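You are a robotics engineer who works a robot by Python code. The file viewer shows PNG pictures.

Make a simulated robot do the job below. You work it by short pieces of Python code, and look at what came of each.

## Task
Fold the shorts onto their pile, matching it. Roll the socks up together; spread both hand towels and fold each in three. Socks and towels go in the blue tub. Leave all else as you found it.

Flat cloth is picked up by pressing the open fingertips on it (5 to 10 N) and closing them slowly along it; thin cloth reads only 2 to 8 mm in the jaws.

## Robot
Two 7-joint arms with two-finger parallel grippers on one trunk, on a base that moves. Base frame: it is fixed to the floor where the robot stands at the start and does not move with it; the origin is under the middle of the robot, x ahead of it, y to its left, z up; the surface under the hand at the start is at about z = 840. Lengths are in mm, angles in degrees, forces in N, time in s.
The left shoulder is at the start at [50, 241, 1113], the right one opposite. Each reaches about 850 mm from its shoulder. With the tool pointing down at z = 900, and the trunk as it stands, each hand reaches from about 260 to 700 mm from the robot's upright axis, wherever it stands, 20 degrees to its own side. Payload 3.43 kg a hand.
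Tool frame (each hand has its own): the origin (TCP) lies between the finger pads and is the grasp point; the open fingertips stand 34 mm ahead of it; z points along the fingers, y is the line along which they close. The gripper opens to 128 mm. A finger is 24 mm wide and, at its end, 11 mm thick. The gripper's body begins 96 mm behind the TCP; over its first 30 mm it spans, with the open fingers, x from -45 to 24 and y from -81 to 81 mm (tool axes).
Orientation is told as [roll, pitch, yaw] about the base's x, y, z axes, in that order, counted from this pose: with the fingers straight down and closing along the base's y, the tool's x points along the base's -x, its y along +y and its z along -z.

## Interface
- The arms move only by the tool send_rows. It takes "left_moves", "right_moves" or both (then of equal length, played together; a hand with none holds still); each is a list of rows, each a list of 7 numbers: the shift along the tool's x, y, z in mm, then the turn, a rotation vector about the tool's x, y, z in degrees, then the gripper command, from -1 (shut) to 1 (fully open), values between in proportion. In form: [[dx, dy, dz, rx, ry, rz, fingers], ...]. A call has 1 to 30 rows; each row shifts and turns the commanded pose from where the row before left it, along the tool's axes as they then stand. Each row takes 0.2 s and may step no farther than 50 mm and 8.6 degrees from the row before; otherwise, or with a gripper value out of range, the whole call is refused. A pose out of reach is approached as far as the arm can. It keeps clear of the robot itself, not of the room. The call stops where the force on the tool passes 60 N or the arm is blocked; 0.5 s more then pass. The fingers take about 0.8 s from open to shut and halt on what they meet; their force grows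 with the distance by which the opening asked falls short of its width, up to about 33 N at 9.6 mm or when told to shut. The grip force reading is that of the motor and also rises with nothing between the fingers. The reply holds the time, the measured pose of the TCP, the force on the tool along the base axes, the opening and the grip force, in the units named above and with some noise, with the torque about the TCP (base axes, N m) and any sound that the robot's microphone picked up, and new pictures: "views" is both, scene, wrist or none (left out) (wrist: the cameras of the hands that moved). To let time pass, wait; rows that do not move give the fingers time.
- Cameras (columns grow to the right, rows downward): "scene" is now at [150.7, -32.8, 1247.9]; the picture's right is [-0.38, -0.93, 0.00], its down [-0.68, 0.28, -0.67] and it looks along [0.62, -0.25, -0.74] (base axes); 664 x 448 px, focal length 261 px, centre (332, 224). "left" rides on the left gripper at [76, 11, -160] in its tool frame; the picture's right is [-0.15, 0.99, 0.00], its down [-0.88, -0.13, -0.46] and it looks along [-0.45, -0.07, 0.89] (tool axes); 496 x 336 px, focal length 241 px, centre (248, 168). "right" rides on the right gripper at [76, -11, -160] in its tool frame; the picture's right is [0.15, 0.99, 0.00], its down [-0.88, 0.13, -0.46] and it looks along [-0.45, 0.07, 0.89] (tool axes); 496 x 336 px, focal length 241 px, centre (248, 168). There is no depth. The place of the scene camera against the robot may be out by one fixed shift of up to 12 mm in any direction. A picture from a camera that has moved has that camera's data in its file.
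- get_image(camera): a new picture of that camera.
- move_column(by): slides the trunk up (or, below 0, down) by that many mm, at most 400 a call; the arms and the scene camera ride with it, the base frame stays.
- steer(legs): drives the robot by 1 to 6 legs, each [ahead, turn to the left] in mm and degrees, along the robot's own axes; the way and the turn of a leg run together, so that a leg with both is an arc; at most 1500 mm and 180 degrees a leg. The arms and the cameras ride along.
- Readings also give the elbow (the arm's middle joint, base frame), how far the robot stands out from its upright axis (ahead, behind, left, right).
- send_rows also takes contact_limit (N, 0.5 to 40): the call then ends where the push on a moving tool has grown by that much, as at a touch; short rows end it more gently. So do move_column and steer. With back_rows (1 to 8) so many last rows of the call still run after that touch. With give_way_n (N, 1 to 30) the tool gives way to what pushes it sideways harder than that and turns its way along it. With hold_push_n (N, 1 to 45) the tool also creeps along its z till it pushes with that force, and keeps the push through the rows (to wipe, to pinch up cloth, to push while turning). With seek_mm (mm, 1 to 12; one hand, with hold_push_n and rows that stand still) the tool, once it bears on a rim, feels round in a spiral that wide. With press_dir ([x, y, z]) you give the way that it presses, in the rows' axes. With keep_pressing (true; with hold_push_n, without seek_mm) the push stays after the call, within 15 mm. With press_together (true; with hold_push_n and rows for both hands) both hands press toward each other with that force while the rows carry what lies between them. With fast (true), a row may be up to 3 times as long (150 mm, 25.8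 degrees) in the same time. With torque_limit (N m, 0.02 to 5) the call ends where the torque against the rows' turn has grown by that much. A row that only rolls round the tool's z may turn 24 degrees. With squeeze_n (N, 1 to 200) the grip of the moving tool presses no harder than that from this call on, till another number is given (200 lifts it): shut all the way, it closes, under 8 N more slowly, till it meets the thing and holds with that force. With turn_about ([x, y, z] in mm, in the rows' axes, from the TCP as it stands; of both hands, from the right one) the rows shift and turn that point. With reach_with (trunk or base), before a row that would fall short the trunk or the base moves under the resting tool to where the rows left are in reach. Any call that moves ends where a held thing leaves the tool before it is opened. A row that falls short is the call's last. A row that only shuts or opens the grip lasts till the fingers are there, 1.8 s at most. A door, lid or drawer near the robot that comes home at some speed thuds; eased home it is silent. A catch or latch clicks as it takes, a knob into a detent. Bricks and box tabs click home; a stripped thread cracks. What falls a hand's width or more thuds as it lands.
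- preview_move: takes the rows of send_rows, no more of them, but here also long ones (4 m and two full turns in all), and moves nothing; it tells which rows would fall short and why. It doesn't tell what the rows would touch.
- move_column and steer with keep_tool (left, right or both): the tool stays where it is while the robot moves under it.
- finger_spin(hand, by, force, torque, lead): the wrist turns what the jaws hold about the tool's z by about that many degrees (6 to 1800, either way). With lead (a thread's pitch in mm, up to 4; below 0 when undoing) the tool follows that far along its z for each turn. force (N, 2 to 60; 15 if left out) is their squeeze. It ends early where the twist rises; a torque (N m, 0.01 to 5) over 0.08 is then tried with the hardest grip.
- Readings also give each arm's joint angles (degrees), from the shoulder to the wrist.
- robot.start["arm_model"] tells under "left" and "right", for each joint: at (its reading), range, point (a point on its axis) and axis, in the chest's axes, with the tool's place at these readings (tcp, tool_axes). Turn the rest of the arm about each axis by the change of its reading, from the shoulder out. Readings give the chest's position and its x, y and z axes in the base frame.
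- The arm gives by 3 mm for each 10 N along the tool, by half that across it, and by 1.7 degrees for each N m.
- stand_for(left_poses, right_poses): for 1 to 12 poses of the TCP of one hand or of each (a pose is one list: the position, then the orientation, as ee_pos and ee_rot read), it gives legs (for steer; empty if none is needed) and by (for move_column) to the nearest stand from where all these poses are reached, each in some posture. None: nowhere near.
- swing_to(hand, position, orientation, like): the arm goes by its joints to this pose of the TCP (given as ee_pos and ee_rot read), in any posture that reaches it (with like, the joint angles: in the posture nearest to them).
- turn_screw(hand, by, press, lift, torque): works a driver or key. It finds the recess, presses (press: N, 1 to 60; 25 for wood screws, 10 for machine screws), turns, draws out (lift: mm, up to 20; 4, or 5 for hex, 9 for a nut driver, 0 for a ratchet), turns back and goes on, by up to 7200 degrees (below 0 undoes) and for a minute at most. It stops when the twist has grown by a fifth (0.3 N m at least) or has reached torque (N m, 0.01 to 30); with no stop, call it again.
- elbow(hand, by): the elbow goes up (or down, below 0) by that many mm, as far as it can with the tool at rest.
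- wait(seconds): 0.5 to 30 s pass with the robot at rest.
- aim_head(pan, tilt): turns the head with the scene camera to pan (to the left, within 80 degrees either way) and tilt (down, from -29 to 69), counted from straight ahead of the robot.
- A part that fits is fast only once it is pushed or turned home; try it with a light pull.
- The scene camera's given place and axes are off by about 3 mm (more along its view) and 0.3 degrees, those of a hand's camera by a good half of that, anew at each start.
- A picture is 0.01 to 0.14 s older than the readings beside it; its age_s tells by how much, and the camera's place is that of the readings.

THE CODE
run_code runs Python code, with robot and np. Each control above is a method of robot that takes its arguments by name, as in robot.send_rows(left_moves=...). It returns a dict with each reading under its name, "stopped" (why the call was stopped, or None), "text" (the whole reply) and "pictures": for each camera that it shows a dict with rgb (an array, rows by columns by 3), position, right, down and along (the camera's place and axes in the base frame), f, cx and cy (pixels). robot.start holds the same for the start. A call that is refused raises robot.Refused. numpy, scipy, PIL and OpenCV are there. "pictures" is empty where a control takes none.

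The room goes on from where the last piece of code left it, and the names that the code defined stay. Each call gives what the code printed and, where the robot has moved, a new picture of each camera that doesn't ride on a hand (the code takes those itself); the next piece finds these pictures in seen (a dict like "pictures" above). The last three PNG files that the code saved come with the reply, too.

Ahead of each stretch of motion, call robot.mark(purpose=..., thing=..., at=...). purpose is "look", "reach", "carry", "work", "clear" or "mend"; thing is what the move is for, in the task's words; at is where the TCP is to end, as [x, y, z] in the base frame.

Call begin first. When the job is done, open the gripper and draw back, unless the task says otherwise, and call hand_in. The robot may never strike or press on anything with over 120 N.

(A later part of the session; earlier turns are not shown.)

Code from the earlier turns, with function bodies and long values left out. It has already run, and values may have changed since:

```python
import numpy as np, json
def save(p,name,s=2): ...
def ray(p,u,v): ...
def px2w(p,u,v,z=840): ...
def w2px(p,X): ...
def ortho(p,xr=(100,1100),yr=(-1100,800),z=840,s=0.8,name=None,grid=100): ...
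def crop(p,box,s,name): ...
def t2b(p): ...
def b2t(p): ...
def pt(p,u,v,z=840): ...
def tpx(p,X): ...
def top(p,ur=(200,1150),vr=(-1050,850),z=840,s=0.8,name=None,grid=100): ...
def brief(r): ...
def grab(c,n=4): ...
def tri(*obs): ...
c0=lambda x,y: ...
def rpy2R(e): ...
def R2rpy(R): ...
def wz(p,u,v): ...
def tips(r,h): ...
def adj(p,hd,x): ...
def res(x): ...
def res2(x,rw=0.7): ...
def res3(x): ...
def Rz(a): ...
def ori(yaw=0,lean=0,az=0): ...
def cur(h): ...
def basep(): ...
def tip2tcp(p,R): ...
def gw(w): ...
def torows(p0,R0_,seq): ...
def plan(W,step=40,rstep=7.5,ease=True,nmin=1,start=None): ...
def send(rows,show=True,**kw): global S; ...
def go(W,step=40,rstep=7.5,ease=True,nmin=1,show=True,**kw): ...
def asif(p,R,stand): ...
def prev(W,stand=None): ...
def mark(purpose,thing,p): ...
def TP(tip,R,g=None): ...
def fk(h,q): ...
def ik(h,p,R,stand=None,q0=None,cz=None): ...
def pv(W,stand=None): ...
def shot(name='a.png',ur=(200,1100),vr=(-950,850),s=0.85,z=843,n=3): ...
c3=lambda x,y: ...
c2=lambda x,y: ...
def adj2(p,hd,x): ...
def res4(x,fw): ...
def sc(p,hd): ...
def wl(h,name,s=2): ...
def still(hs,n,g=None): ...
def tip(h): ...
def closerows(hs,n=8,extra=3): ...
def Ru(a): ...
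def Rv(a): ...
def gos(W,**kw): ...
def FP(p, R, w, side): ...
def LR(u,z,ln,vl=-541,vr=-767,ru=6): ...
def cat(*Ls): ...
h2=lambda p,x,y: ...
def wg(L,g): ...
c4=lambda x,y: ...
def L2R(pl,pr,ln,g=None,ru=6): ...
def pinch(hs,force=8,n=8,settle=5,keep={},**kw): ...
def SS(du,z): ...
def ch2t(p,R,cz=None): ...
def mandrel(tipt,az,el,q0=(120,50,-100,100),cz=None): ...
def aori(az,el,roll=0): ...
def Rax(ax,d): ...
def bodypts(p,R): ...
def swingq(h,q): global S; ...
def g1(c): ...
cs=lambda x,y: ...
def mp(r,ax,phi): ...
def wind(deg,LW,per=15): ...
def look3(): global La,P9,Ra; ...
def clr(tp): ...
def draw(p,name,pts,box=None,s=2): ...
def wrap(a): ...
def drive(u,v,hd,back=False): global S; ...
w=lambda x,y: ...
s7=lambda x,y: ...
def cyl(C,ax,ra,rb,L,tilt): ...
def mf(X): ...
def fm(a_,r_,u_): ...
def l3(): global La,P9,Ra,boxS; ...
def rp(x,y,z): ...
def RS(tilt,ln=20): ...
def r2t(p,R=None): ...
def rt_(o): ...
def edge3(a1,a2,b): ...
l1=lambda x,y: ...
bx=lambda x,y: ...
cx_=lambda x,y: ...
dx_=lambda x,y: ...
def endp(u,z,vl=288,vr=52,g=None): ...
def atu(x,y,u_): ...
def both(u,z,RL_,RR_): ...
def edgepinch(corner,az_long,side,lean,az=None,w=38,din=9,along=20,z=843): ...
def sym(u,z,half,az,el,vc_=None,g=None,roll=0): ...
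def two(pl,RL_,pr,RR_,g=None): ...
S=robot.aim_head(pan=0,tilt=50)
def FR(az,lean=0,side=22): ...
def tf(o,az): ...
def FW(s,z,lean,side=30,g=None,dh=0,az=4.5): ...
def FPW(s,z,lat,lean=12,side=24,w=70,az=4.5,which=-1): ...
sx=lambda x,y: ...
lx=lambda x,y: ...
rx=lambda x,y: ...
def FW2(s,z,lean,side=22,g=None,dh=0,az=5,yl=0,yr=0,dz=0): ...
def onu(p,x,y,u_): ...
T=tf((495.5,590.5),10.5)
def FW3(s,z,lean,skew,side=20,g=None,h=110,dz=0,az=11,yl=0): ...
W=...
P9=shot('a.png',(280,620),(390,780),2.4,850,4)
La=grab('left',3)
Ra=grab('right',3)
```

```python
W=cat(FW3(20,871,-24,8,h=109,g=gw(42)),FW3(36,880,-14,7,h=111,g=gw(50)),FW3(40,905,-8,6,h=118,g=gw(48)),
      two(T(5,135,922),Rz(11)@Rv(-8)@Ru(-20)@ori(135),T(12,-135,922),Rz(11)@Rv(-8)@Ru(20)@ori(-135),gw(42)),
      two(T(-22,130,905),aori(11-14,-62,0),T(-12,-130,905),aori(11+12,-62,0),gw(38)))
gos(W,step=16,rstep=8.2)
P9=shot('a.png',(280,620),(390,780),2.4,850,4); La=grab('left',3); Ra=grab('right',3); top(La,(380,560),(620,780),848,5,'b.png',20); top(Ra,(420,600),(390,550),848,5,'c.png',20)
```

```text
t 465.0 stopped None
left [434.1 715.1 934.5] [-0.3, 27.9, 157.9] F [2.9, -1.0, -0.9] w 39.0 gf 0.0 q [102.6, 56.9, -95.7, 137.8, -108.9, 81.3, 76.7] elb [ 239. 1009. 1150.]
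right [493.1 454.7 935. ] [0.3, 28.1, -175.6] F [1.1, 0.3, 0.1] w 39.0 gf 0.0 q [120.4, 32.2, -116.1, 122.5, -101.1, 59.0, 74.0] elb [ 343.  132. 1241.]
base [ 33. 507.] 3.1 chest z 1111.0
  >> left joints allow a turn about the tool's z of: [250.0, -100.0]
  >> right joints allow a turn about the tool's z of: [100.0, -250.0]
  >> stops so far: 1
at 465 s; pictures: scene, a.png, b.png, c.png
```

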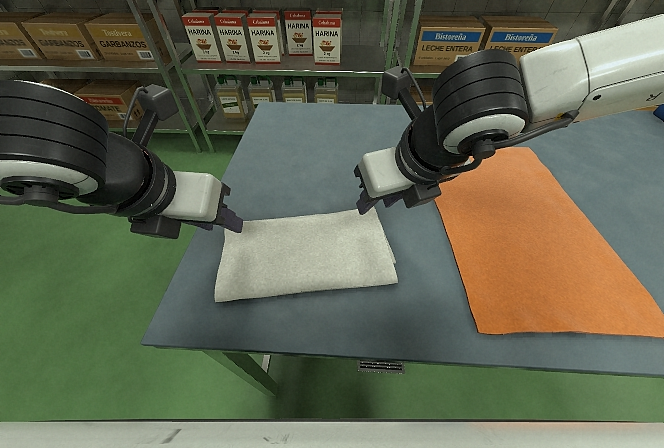

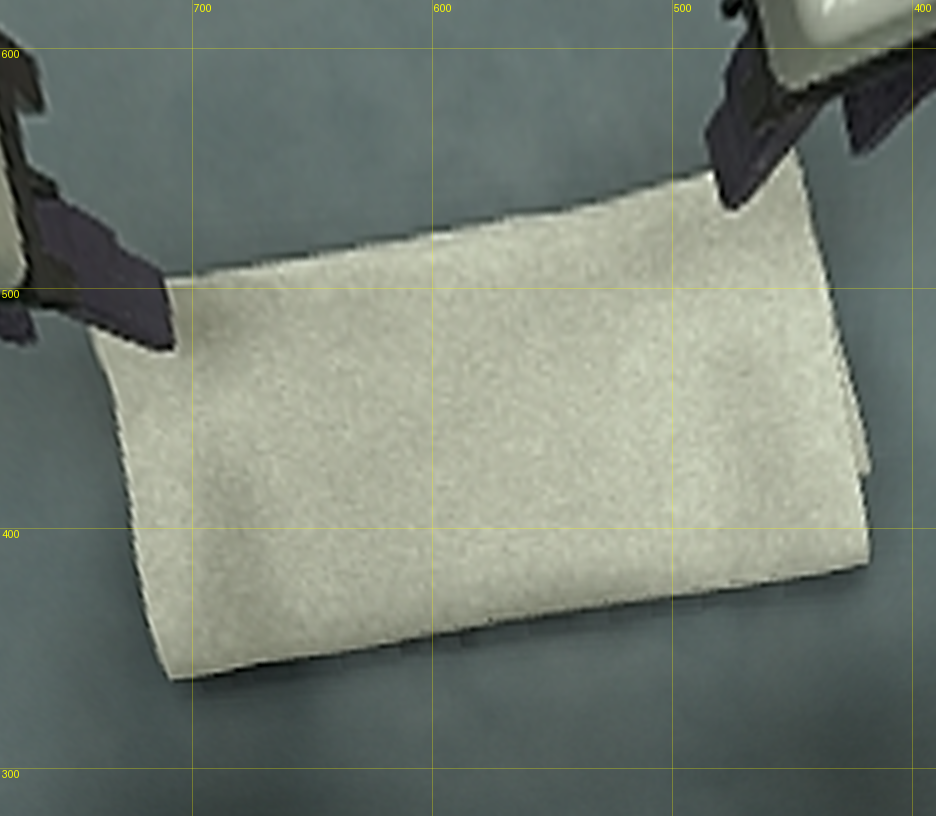

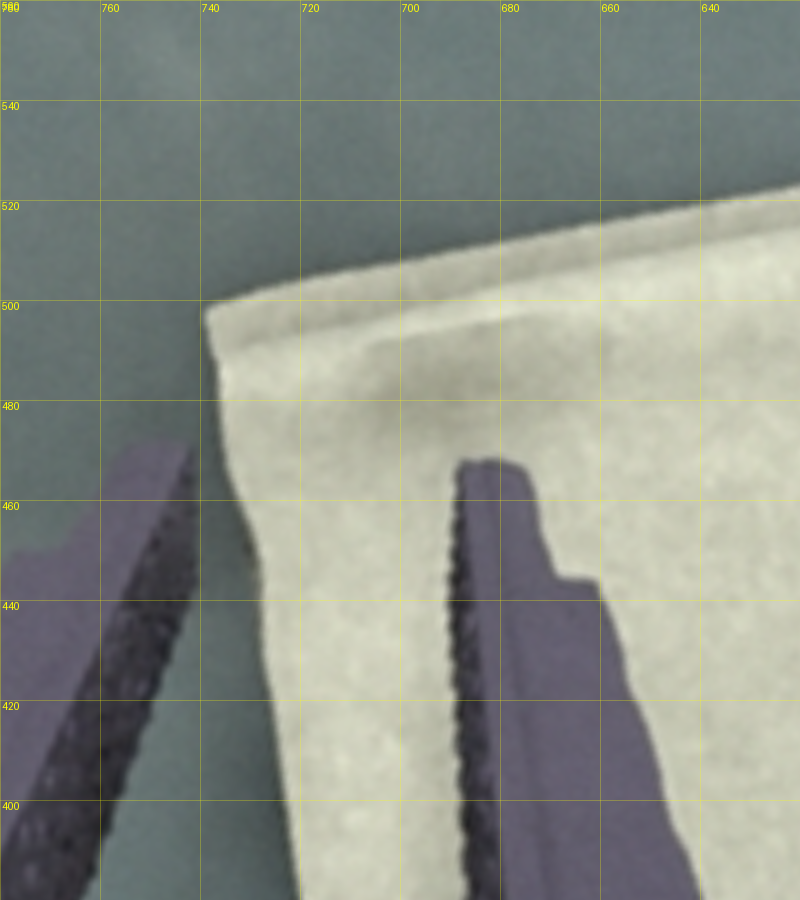

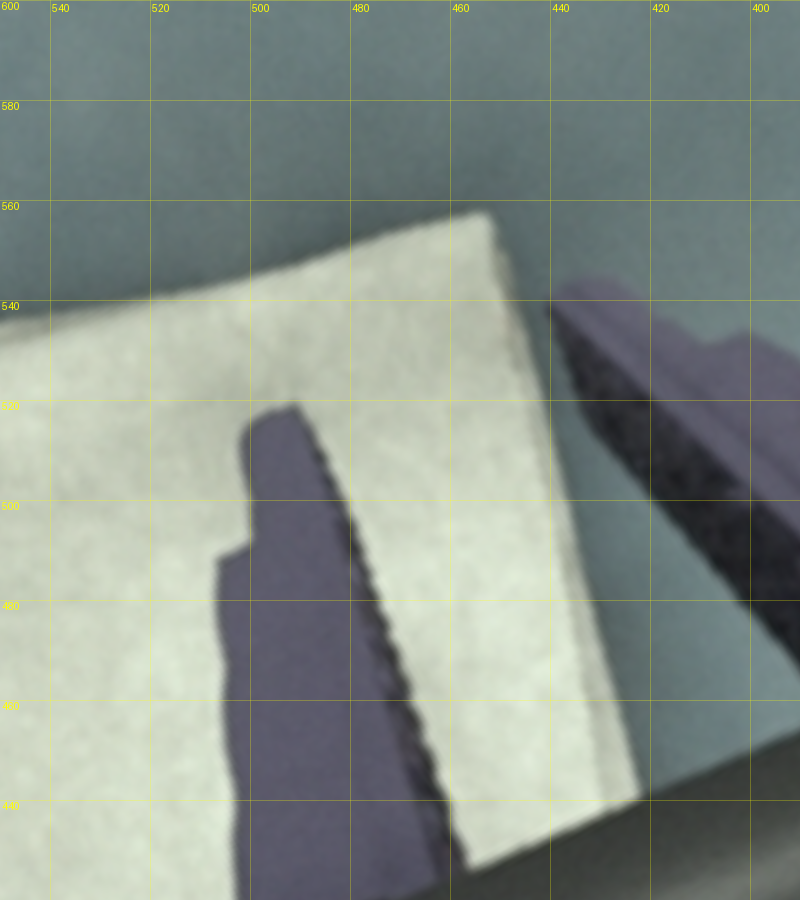

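```python
p2,R2=edgepinch((490,736),189,+1,30,az=1,w=42,din=11,along=27,z=847); p1,R1=edgepinch((555,451),191.5,-1,30,az=19,w=42,din=11,along=29,z=847)
print(p2,p1)
W=cat(two(p2+[-8,0,24],R2,p1+[-8,-2,24],R1,gw(42)),two(p2+[0,0,3],R2,p1+[0,0,3],R1,gw(42)))
mark('reach','hand towels',W['left'][-1][0])
gos(W,step=18,show=False)
pinch(['left','right'],force=8,n=8,settle=5,keep={'left':1,'right':-1})
La=grab('left',2); Ra=grab('right',2); crop(La,(150,40,350,210),4,'a.png'); crop(Ra,(150,40,350,210),4,'b.png'); P9=g1('scene'); crop(P9,(190,170,440,330),4,'c.png')
```

```text
[477.86314623 700.33649905 852.5       ] [529.20968383 479.67737367 852.5       ]
pressed [('left', array([478.9, 699.9, 856.3]), [-0.5, 2.2, 6.9]), ('right', array([529.1, 480.4, 855.6]), [-1.9, -0.5, 6.1])]
t 470.3 stopped None
left [465.8 682.  884.1] [0.0, 30.4, 162.5] F [2.6, 5.6, 8.0] w 7.0 gf 4.3 q [93.9, 46.1, -99.5, 131.6, -123.0, 80.9, 87.9] elb [ 288.  972. 1123.]
right [509.9 491.9 884.4] [0.1, 30.6, -180.0] F [1.1, -3.4, 7.4] w 8.1 gf 22.2 q [111.5, 22.8, -117.2, 116.8, -113.4, 59.4, 87.3] elb [ 377.  180. 1210.]
base [ 33. 507.] 3.1 chest z 1111.1
  >> left joints allow a turn about the tool's z of: [280.0, -90.0]
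  >> right joints allow a turn about the tool's z of: [140.0, -270.0]
  >> stops so far: 1
[array([483. , 682.4, 854.8]), array([526.3, 497.4, 855.1])]
at 470 s; pictures: scene, a.png, b.png, c.png
```

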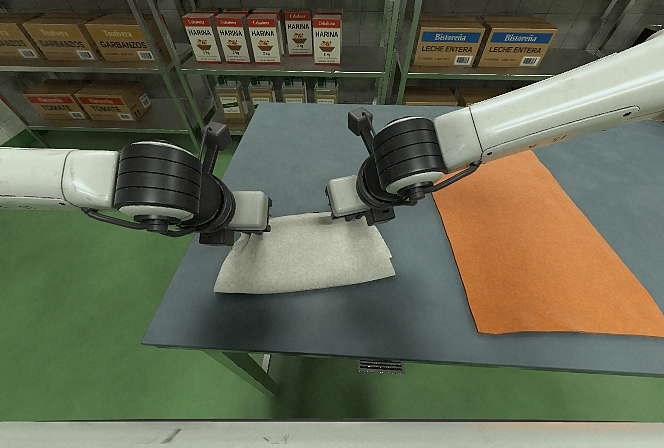

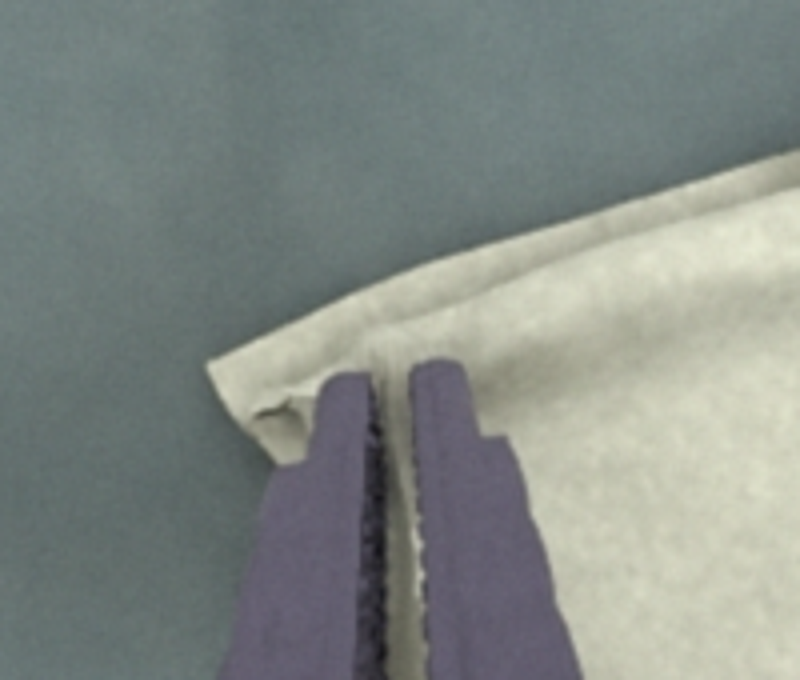

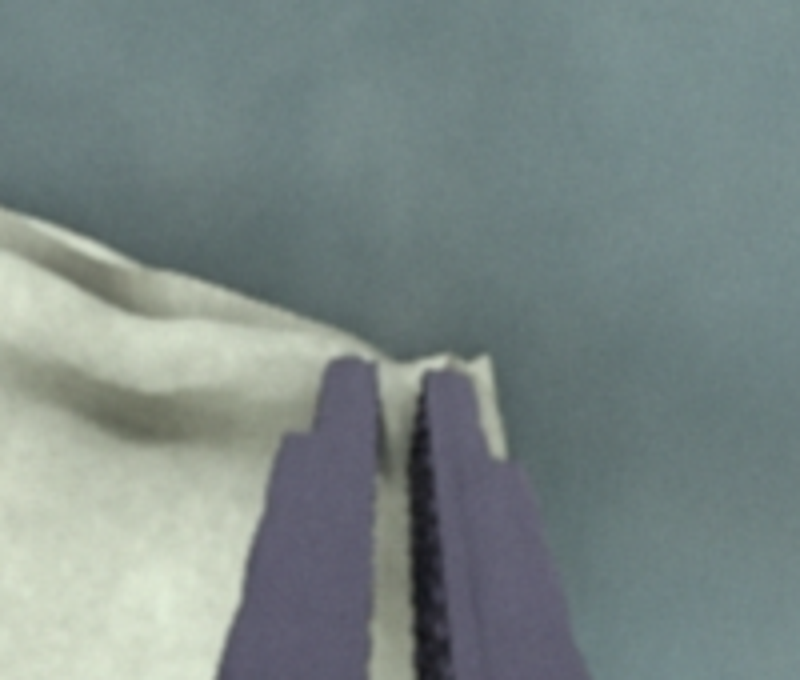

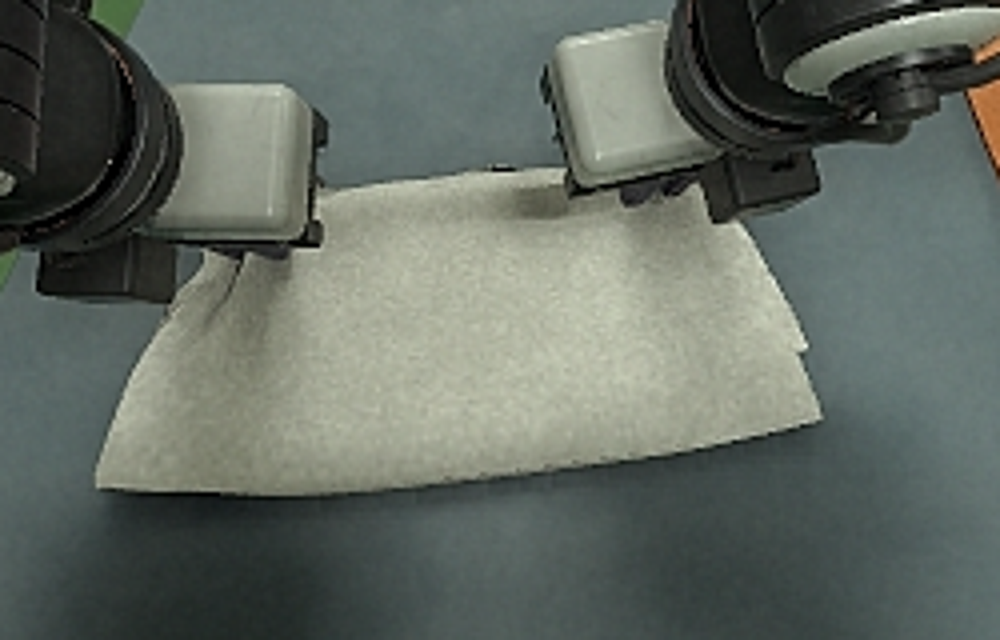

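```python
tl,tr=tip('left'),tip('right'); RLc,RRc=cur('left')[1],cur('right')[1]
mark('carry','hand towels',(780,-650,900))
gos(cat(two(tl+[-3,0,32],RLc,tr+[-3,0,32],RRc,-1)),step=12)
La=grab('left',2); Ra=grab('right',2); crop(La,(130,40,400,220),4,'a.png'); crop(Ra,(100,40,370,220),4,'b.png'); P9=g1('scene'); crop(P9,(190,170,440,330),4,'c.png')
```

```text
t 471.4 stopped None
left [462.6 681.7 911.1] [0.1, 29.8, 162.6] F [1.3, 0.0, -3.6] w 4.2 gf 32.9 q [96.9, 46.5, -96.2, 132.2, -117.0, 83.3, 86.4] elb [ 286.  973. 1136.]
right [506.5 492.4 911.6] [-0.2, 29.9, -179.9] F [0.8, -0.6, -1.9] w 3.9 gf 8.7 q [114.3, 24.0, -114.5, 117.3, -107.9, 61.1, 84.1] elb [ 371.  174. 1223.]
base [ 33. 507.] 3.1 chest z 1111.0
  >> left joints allow a turn about the tool's z of: [280.0, -90.0]
  >> right joints allow a turn about the tool's z of: [130.0, -260.0]
  >> stops so far: 1
at 471 s; pictures: scene, a.png, b.png, c.png
```

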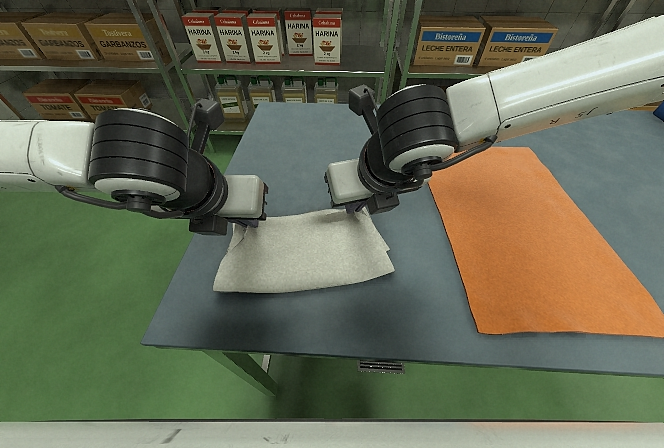

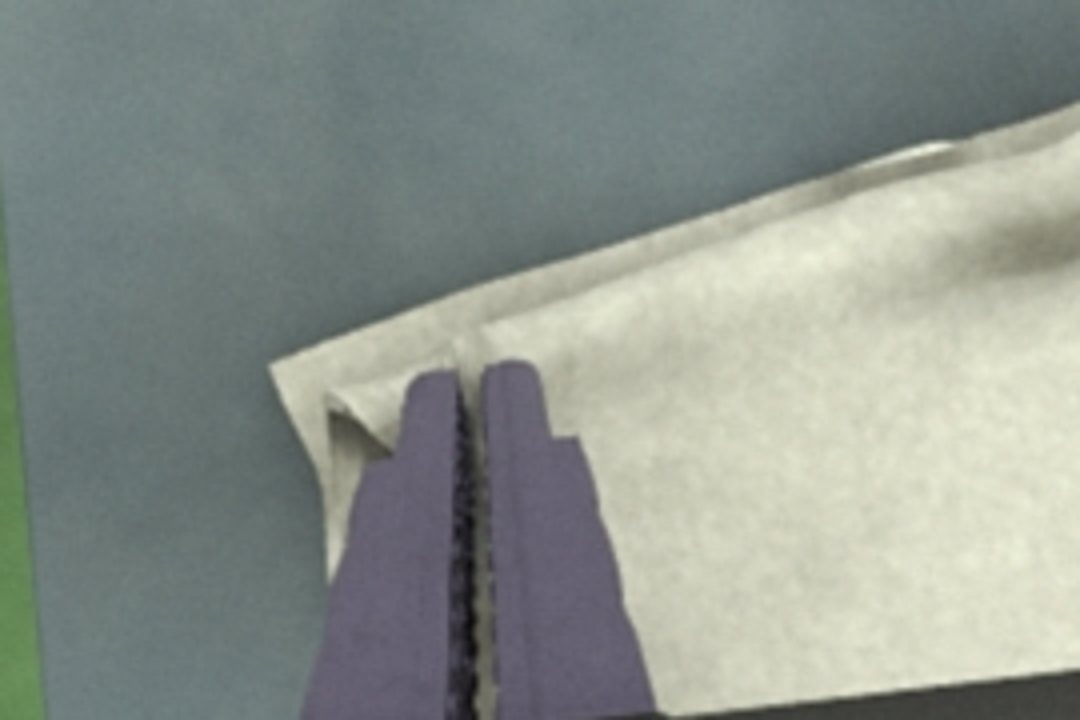

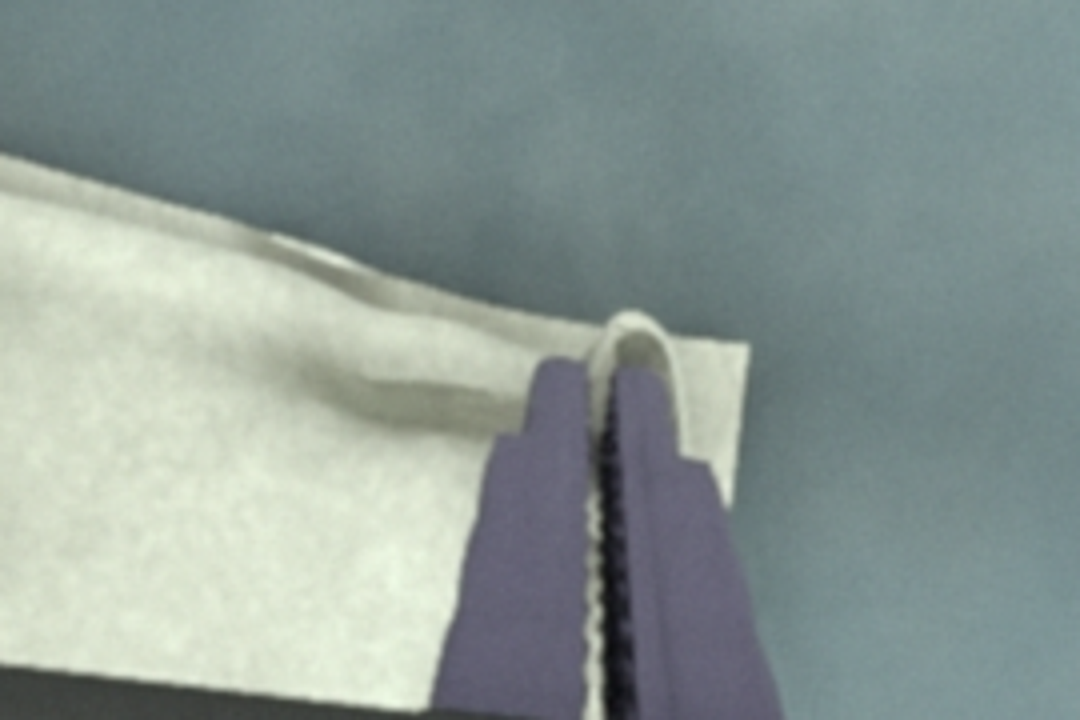

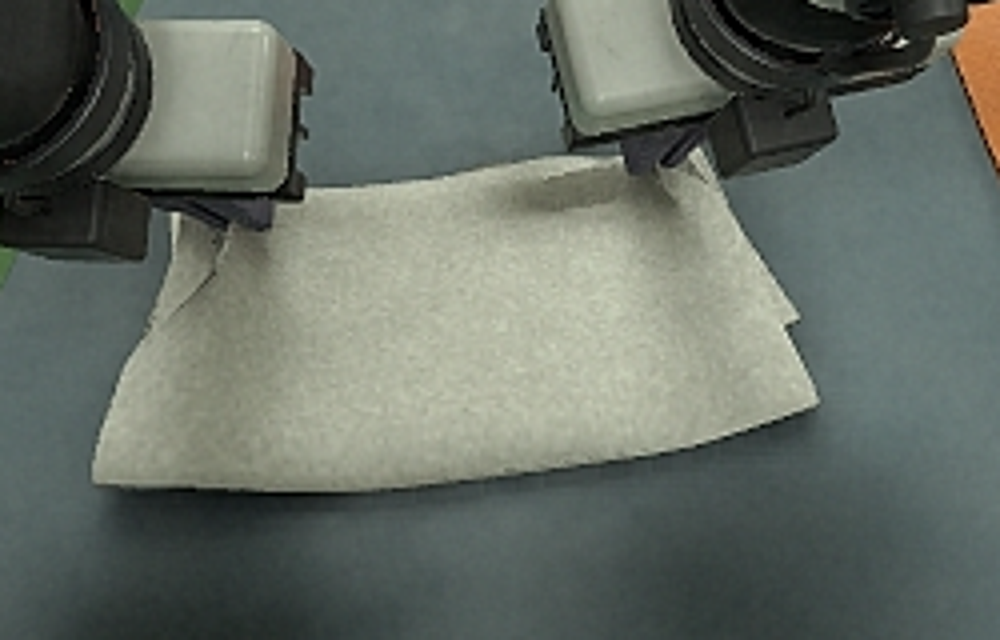

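```python
mark('mend','hand towels',(400,700,900))
yl,yr=RLc[:,1],RRc[:,1]
gos(cat(two(tl+[-6,0,4],RLc,tr+[-6,-2,4],RRc,-1)),step=14,show=False)
W=cat(two(tl+[-6,0,2]-yl*8,RLc,tr+[-6,-2,2]+yr*8,RRc,gw(20)),two(tl+[-6,0,2]-yl*22,RLc,tr+[-6,-2,2]+yr*22,RRc,gw(48)))
gos(W,step=5,ease=False,show=False)
FL,FR_=FR(9.5,0,24)
W=cat(two(tl+[-12,0,28]-yl*26,RLc,tr+[-12,-2,28]+yr*26,RRc,gw(52)),
      two((420,700,925),Rz(10)@Rv(-10)@Ru(-18)@ori(135),(462,450,925),Rz(10)@Rv(-10)@Ru(18)@ori(-135),gw(60)),
      two((378,692,905),FL,(420,448,905),FR_,gw(68)))
gos(W,step=16,rstep=8.2)
P9=shot('a.png',(280,620),(390,780),2.4,850,4); La=grab('left',3); Ra=grab('right',3); top(La,(320,540),(580,780),848,4,'b.png',20); top(Ra,(360,580),(390,590),848,4,'c.png',20)
```

```text
t 477.3 stopped None
left [377.1 706.4 935.9] [0.5, 24.0, 81.1] F [1.3, -0.7, 1.2] w 66.8 gf 0.1 q [95.1, 69.5, -87.0, 128.9, -73.5, 73.1, -24.6] elb [ 182. 1040. 1124.]
right [422.5 434.8 936.1] [0.0, 23.7, -99.5] F [1.2, 1.1, 1.5] w 68.9 gf 0.1 q [107.5, 47.7, -102.6, 117.4, -67.2, 64.5, -31.5] elb [ 322.   64. 1174.]
base [ 33. 507.] 3.1 chest z 1111.2
  >> left joints allow a turn about the tool's z of: [150.0, -200.0]
  >> right joints allow a turn about the tool's z of: [230.0, -140.0]
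  >> stops so far: 1
at 477 s; pictures: scene, a.png, b.png, c.png
```

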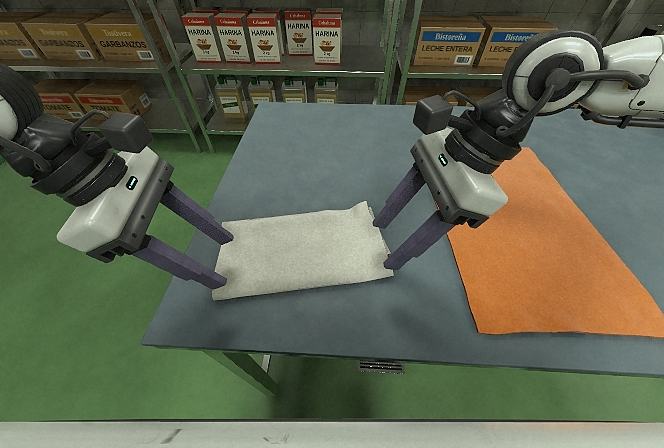

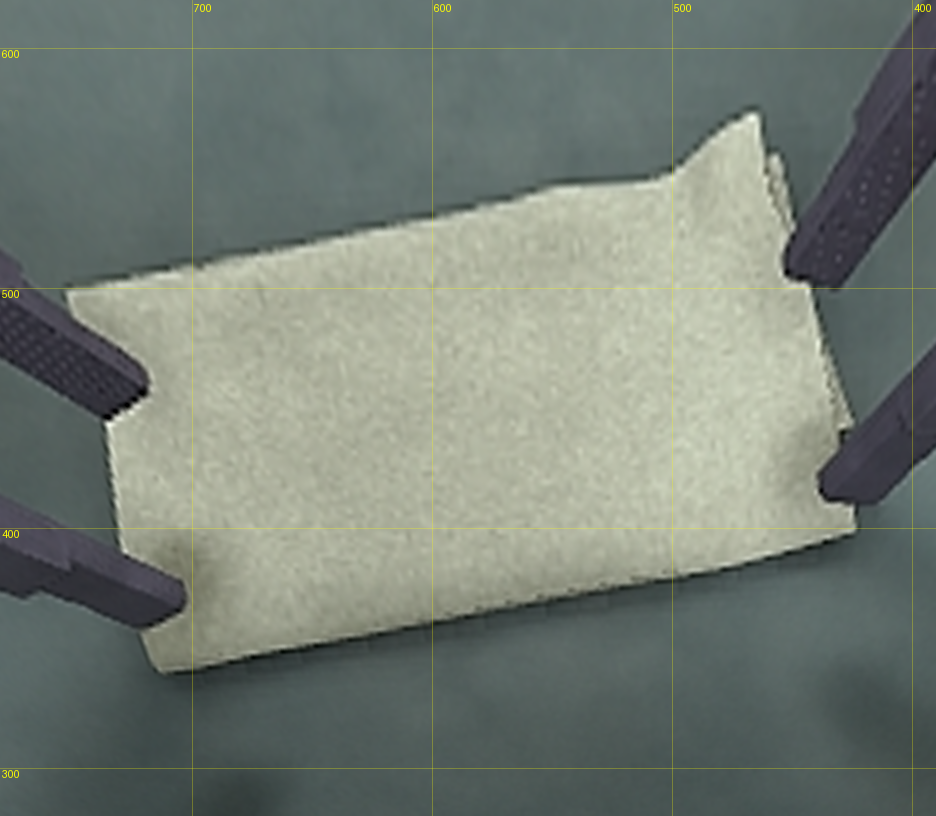

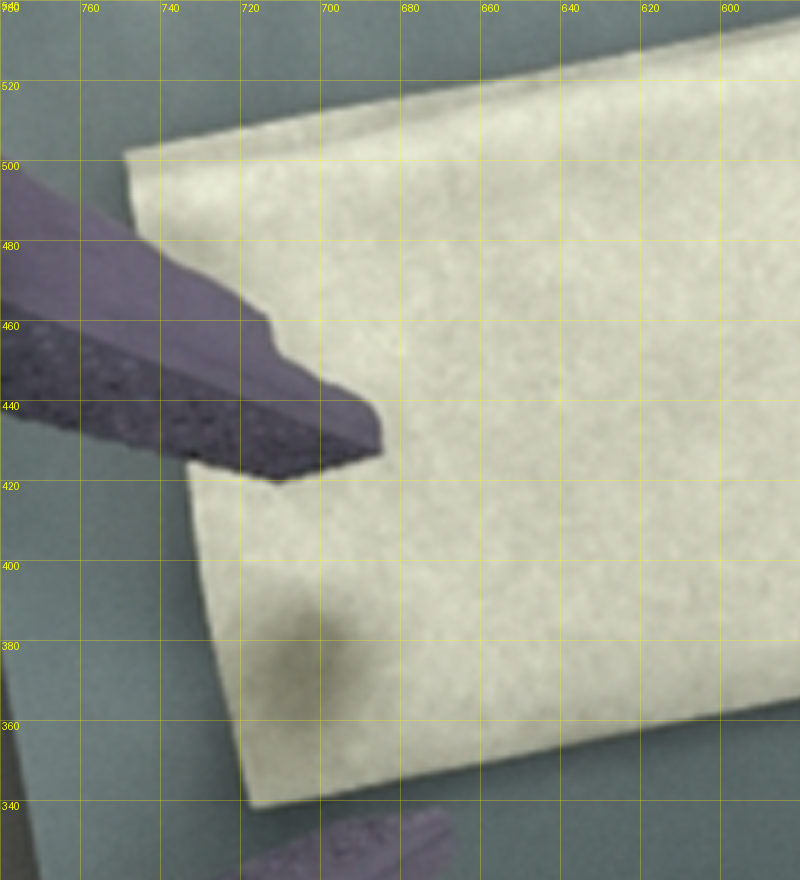

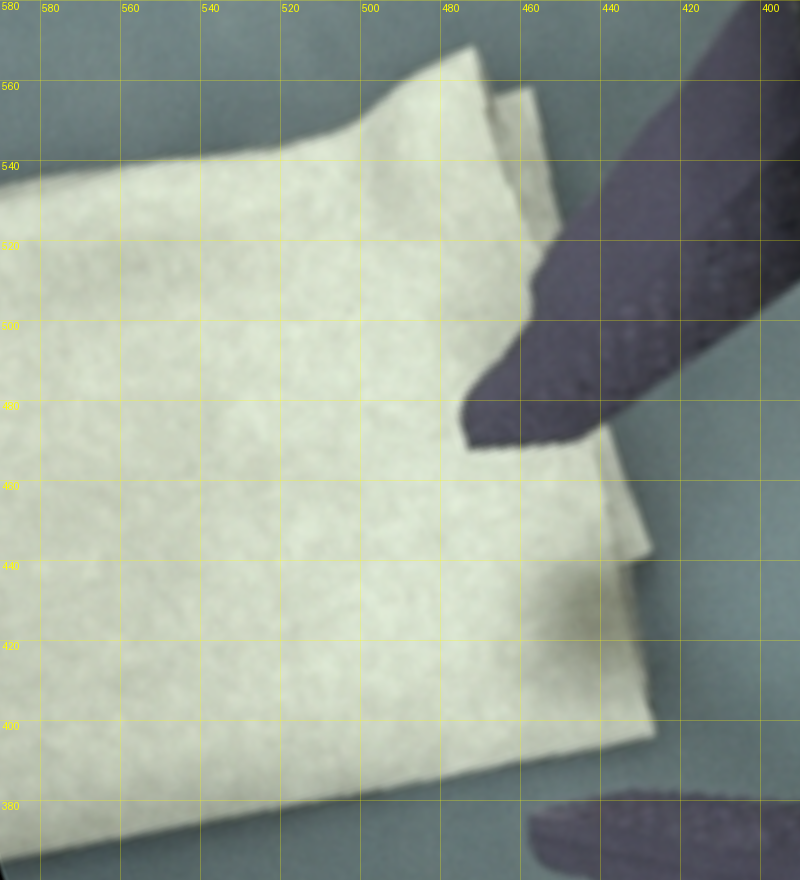

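```python
import time
brief(S)
P=sc(grab('scene',4),S['robot x, y, heading'][2]); top(P,(280,700),(330,820),845,2.0,'a.png',50)
PL=grab('left',3);PR=grab('right',3); save(PL,'b.png'); save(PR,'c.png')
```

```text
t 477.3 stopped None
left [377.1 706.4 935.9] [0.5, 24.0, 81.1] F [1.3, -0.7, 1.2] w 66.8 gf 0.1 q [95.1, 69.5, -87.0, 128.9, -73.5, 73.1, -24.6] elb [ 182. 1040. 1124.]
right [422.5 434.8 936.1] [0.0, 23.7, -99.5] F [1.2, 1.1, 1.5] w 68.9 gf 0.1 q [107.5, 47.7, -102.6, 117.4, -67.2, 64.5, -31.5] elb [ 322.   64. 1174.]
base [ 33. 507.] 3.1 chest z 1111.2
  >> left joints allow a turn about the tool's z of: [150.0, -200.0]
  >> right joints allow a turn about the tool's z of: [230.0, -140.0]
  >> stops so far: 1
at 477 s; pictures: a.png, b.png, c.png
```

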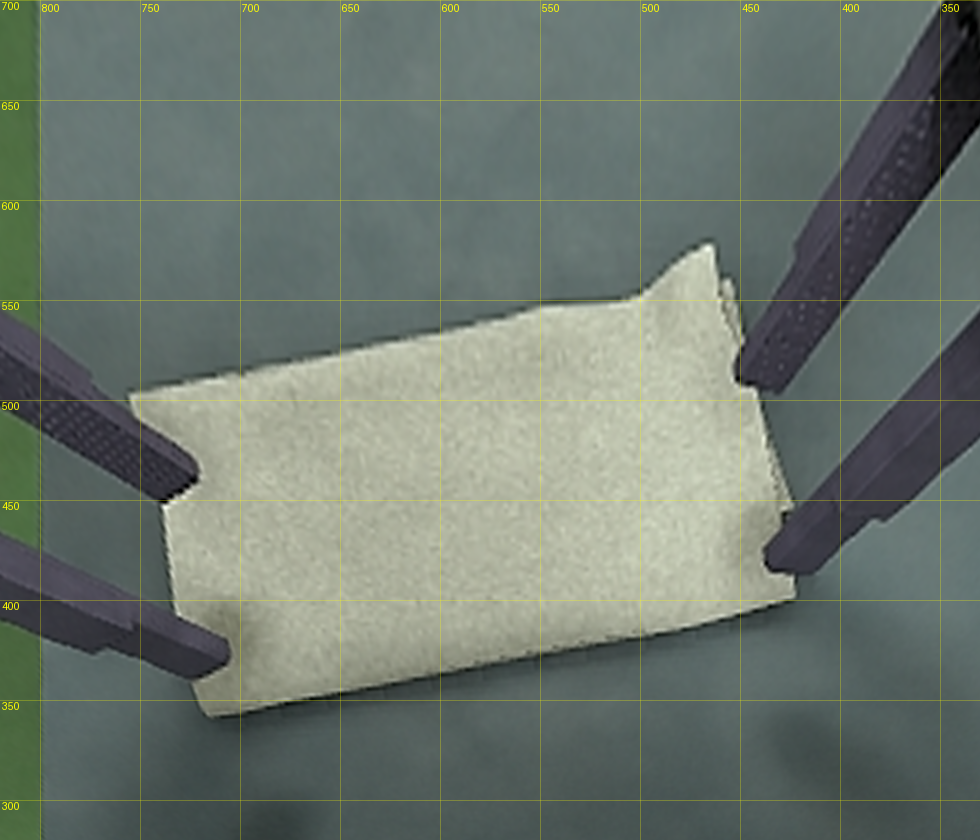

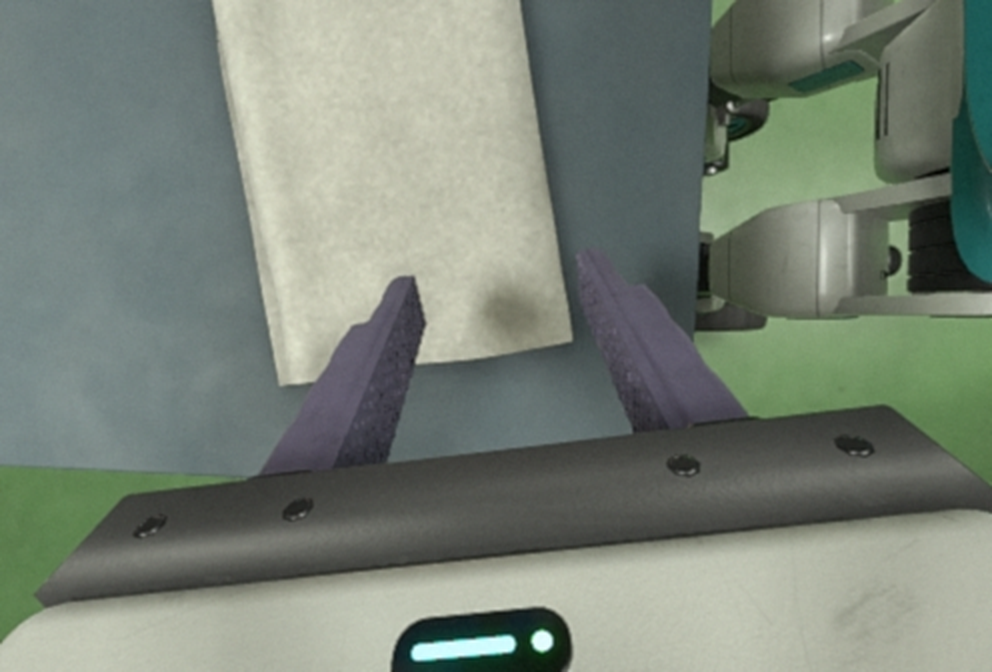

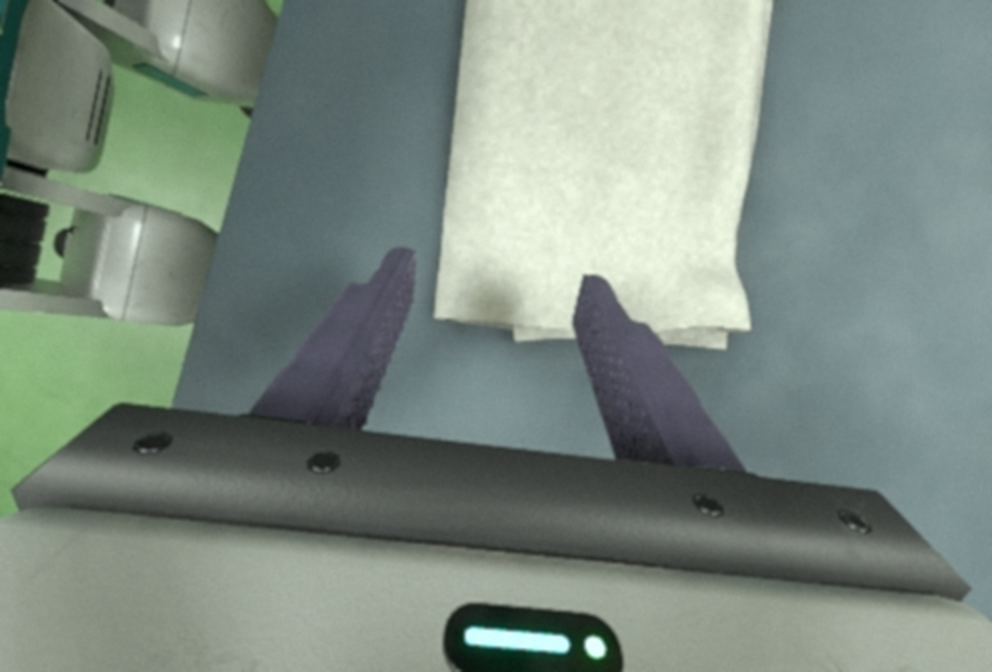

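```python
for z in (842,846,850):
    print(z,'L',pt(PL,572/2,341/2,z).round(),pt(PL,545/2,170/2,z).round(),pt(PL,279/2,385/2,z).round(),'R',pt(PR,436/2,318/2,z).round(),pt(PR,450/2,170/2,z).round(),pt(PR,514/2,340/2,z).round(),pt(PR,727/2,349/2,z).round())
# preview at tub
st=(30,-700,-4)
for lean,u_,z_ in ((45,870,985),(35,820,920),(22,765,862),(25,760,875)):
    A_,B_=FR(0,lean,20)
    for h,R_,v_ in (('left',A_,-630),('right',B_,-870)):
        p_,_,_=TP((u_,v_,z_),R_); print(lean,h,ik(h,p_,R_,st))
P0=shot('a.png')
save(P0,'b.png')
```

```text
842 L [338. 717. 842.] [357. 624. 842.] [505. 749. 842.] R [397. 426. 842.] [381. 506. 842.] [442. 427. 842.] [562. 458. 842.]
846 L [338. 717. 846.] [357. 625. 846.] [503. 749. 846.] R [397. 426. 846.] [381. 505. 846.] [442. 427. 846.] [560. 458. 846.]
850 L [339. 717. 850.] [357. 626. 850.] [501. 748. 850.] R [397. 427. 850.] [382. 504. 850.] [441. 427. 850.] [557. 457. 850.]
45 left (array([ 95.,  11., -89.,  29., -84.,  47., -78.]), 0.1, array([357., 281.,  26.]))
45 right (array([  95.,    1.,  -93.,    8.,  -63.,   48., -103.]), 13.7, array([ 360., -227.,   23.]))
35 left (array([ 92.,  18., -91.,  43., -86.,  52., -68.]), 0.0, array([351., 316.,   9.]))
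35 right (array([ 92.,   3., -95.,  11., -63.,  57., -99.]), 0.6, array([ 361., -238.,    9.]))
22 left (array([ 89.,  19., -90.,  45., -83.,  60., -66.]), 0.0, array([350., 323.,  -7.]))
22 right (array([ 90.,   8., -97.,  21., -65.,  64., -90.]), 0.1, array([ 360., -265.,   -3.]))
25 left (array([ 90.,  23., -91.,  54., -86.,  57., -60.]), 0.0, array([343., 344.,  -1.]))
25 right (array([ 92.,  16., -98.,  38., -68.,  58., -82.]), 0.1, array([ 353., -309.,    8.]))
at 477 s; pictures: a.png, b.png
```

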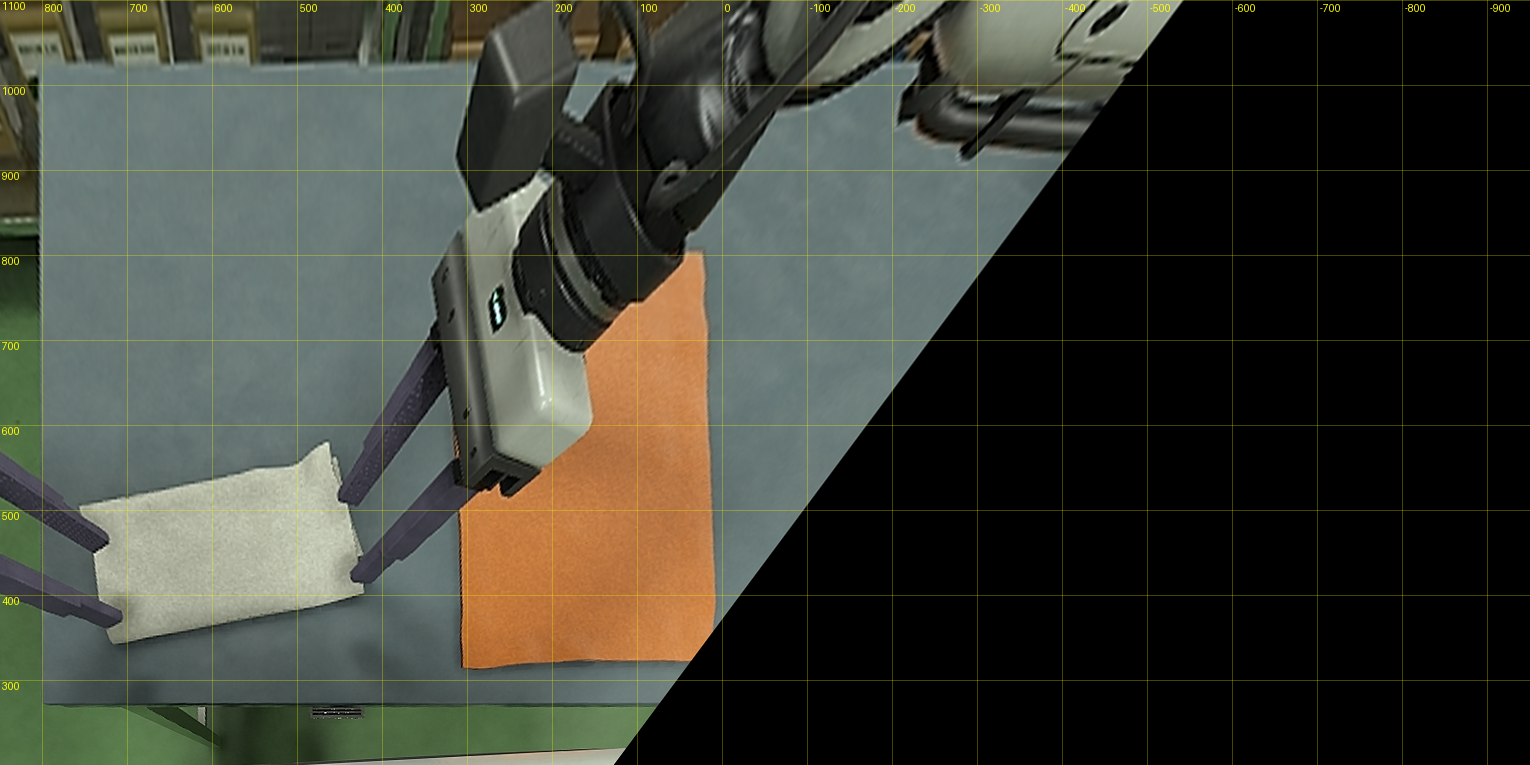

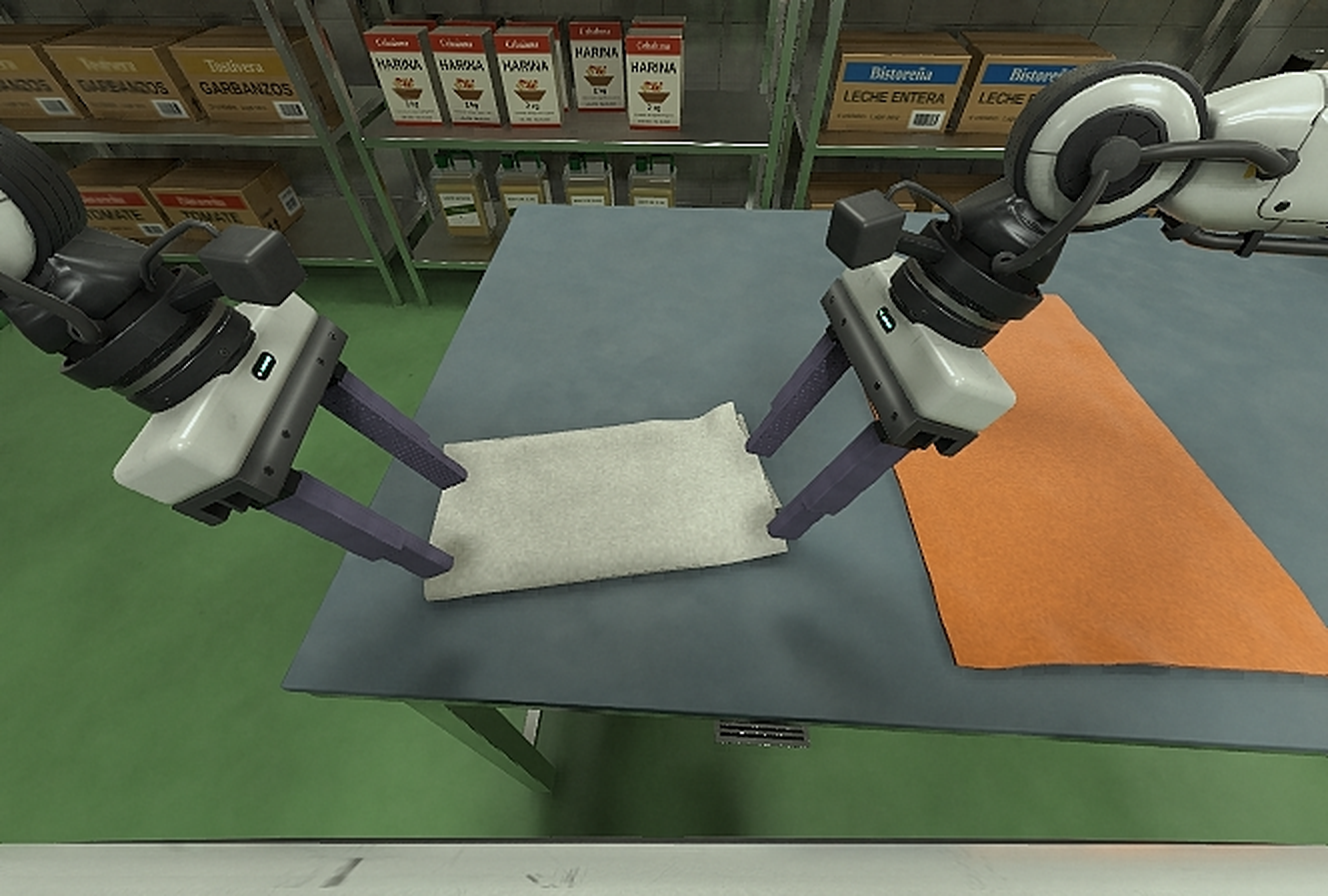

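```python
T=tf((367.5,571.5),11.5)
A_,B_=FR(11.5,4,24)
def gp(z): return {'left':FP(T(-6,111,z),A_,70,+1),'right':FP(T(-6,-111,z),B_,70,-1)}
g_=gp(848)
for h in g_:
    p_,R_,_=g_[h]
    print(h,[(p_+R_@np.array([-12,s*35,34])).round(1) for s in(-1,1)])
mark('reach','white hand towel',T(30,0,880))
gos(cat(gp(870),gp(849)),step=25)
PL=g1('left');PR=g1('right'); save(PL,'b.png'); save(PR,'c.png')
```

```text
left [array([406.1, 703.8, 848. ]), array([337.6, 689.9, 843.1])]
right [array([386.3, 450.9, 843.1]), array([454.7, 464.8, 848. ])]
t 478.6 stopped None
left [368.4 699.1 883.4] [-4.7, 24.0, 80.7] F [1.4, -0.8, 3.4] w 69.9 gf 0.0 q [90.4, 71.4, -93.5, 135.8, -88.6, 63.5, -19.1] elb [ 173. 1043. 1111.]
right [418.6 455.  883.4] [4.4, 24.1, -95.5] F [0.2, 0.0, 4.3] w 68.9 gf 0.0 q [103.3, 44.8, -107.9, 120.1, -77.9, 54.7, -29.2] elb [ 336.   76. 1159.]
base [ 33. 507.] 3.1 chest z 1111.6
  >> left joints allow a turn about the tool's z of: [150.0, -190.0]
  >> right joints allow a turn about the tool's z of: [230.0, -140.0]
  >> stops so far: 1
at 479 s; pictures: scene, b.png, c.png
```

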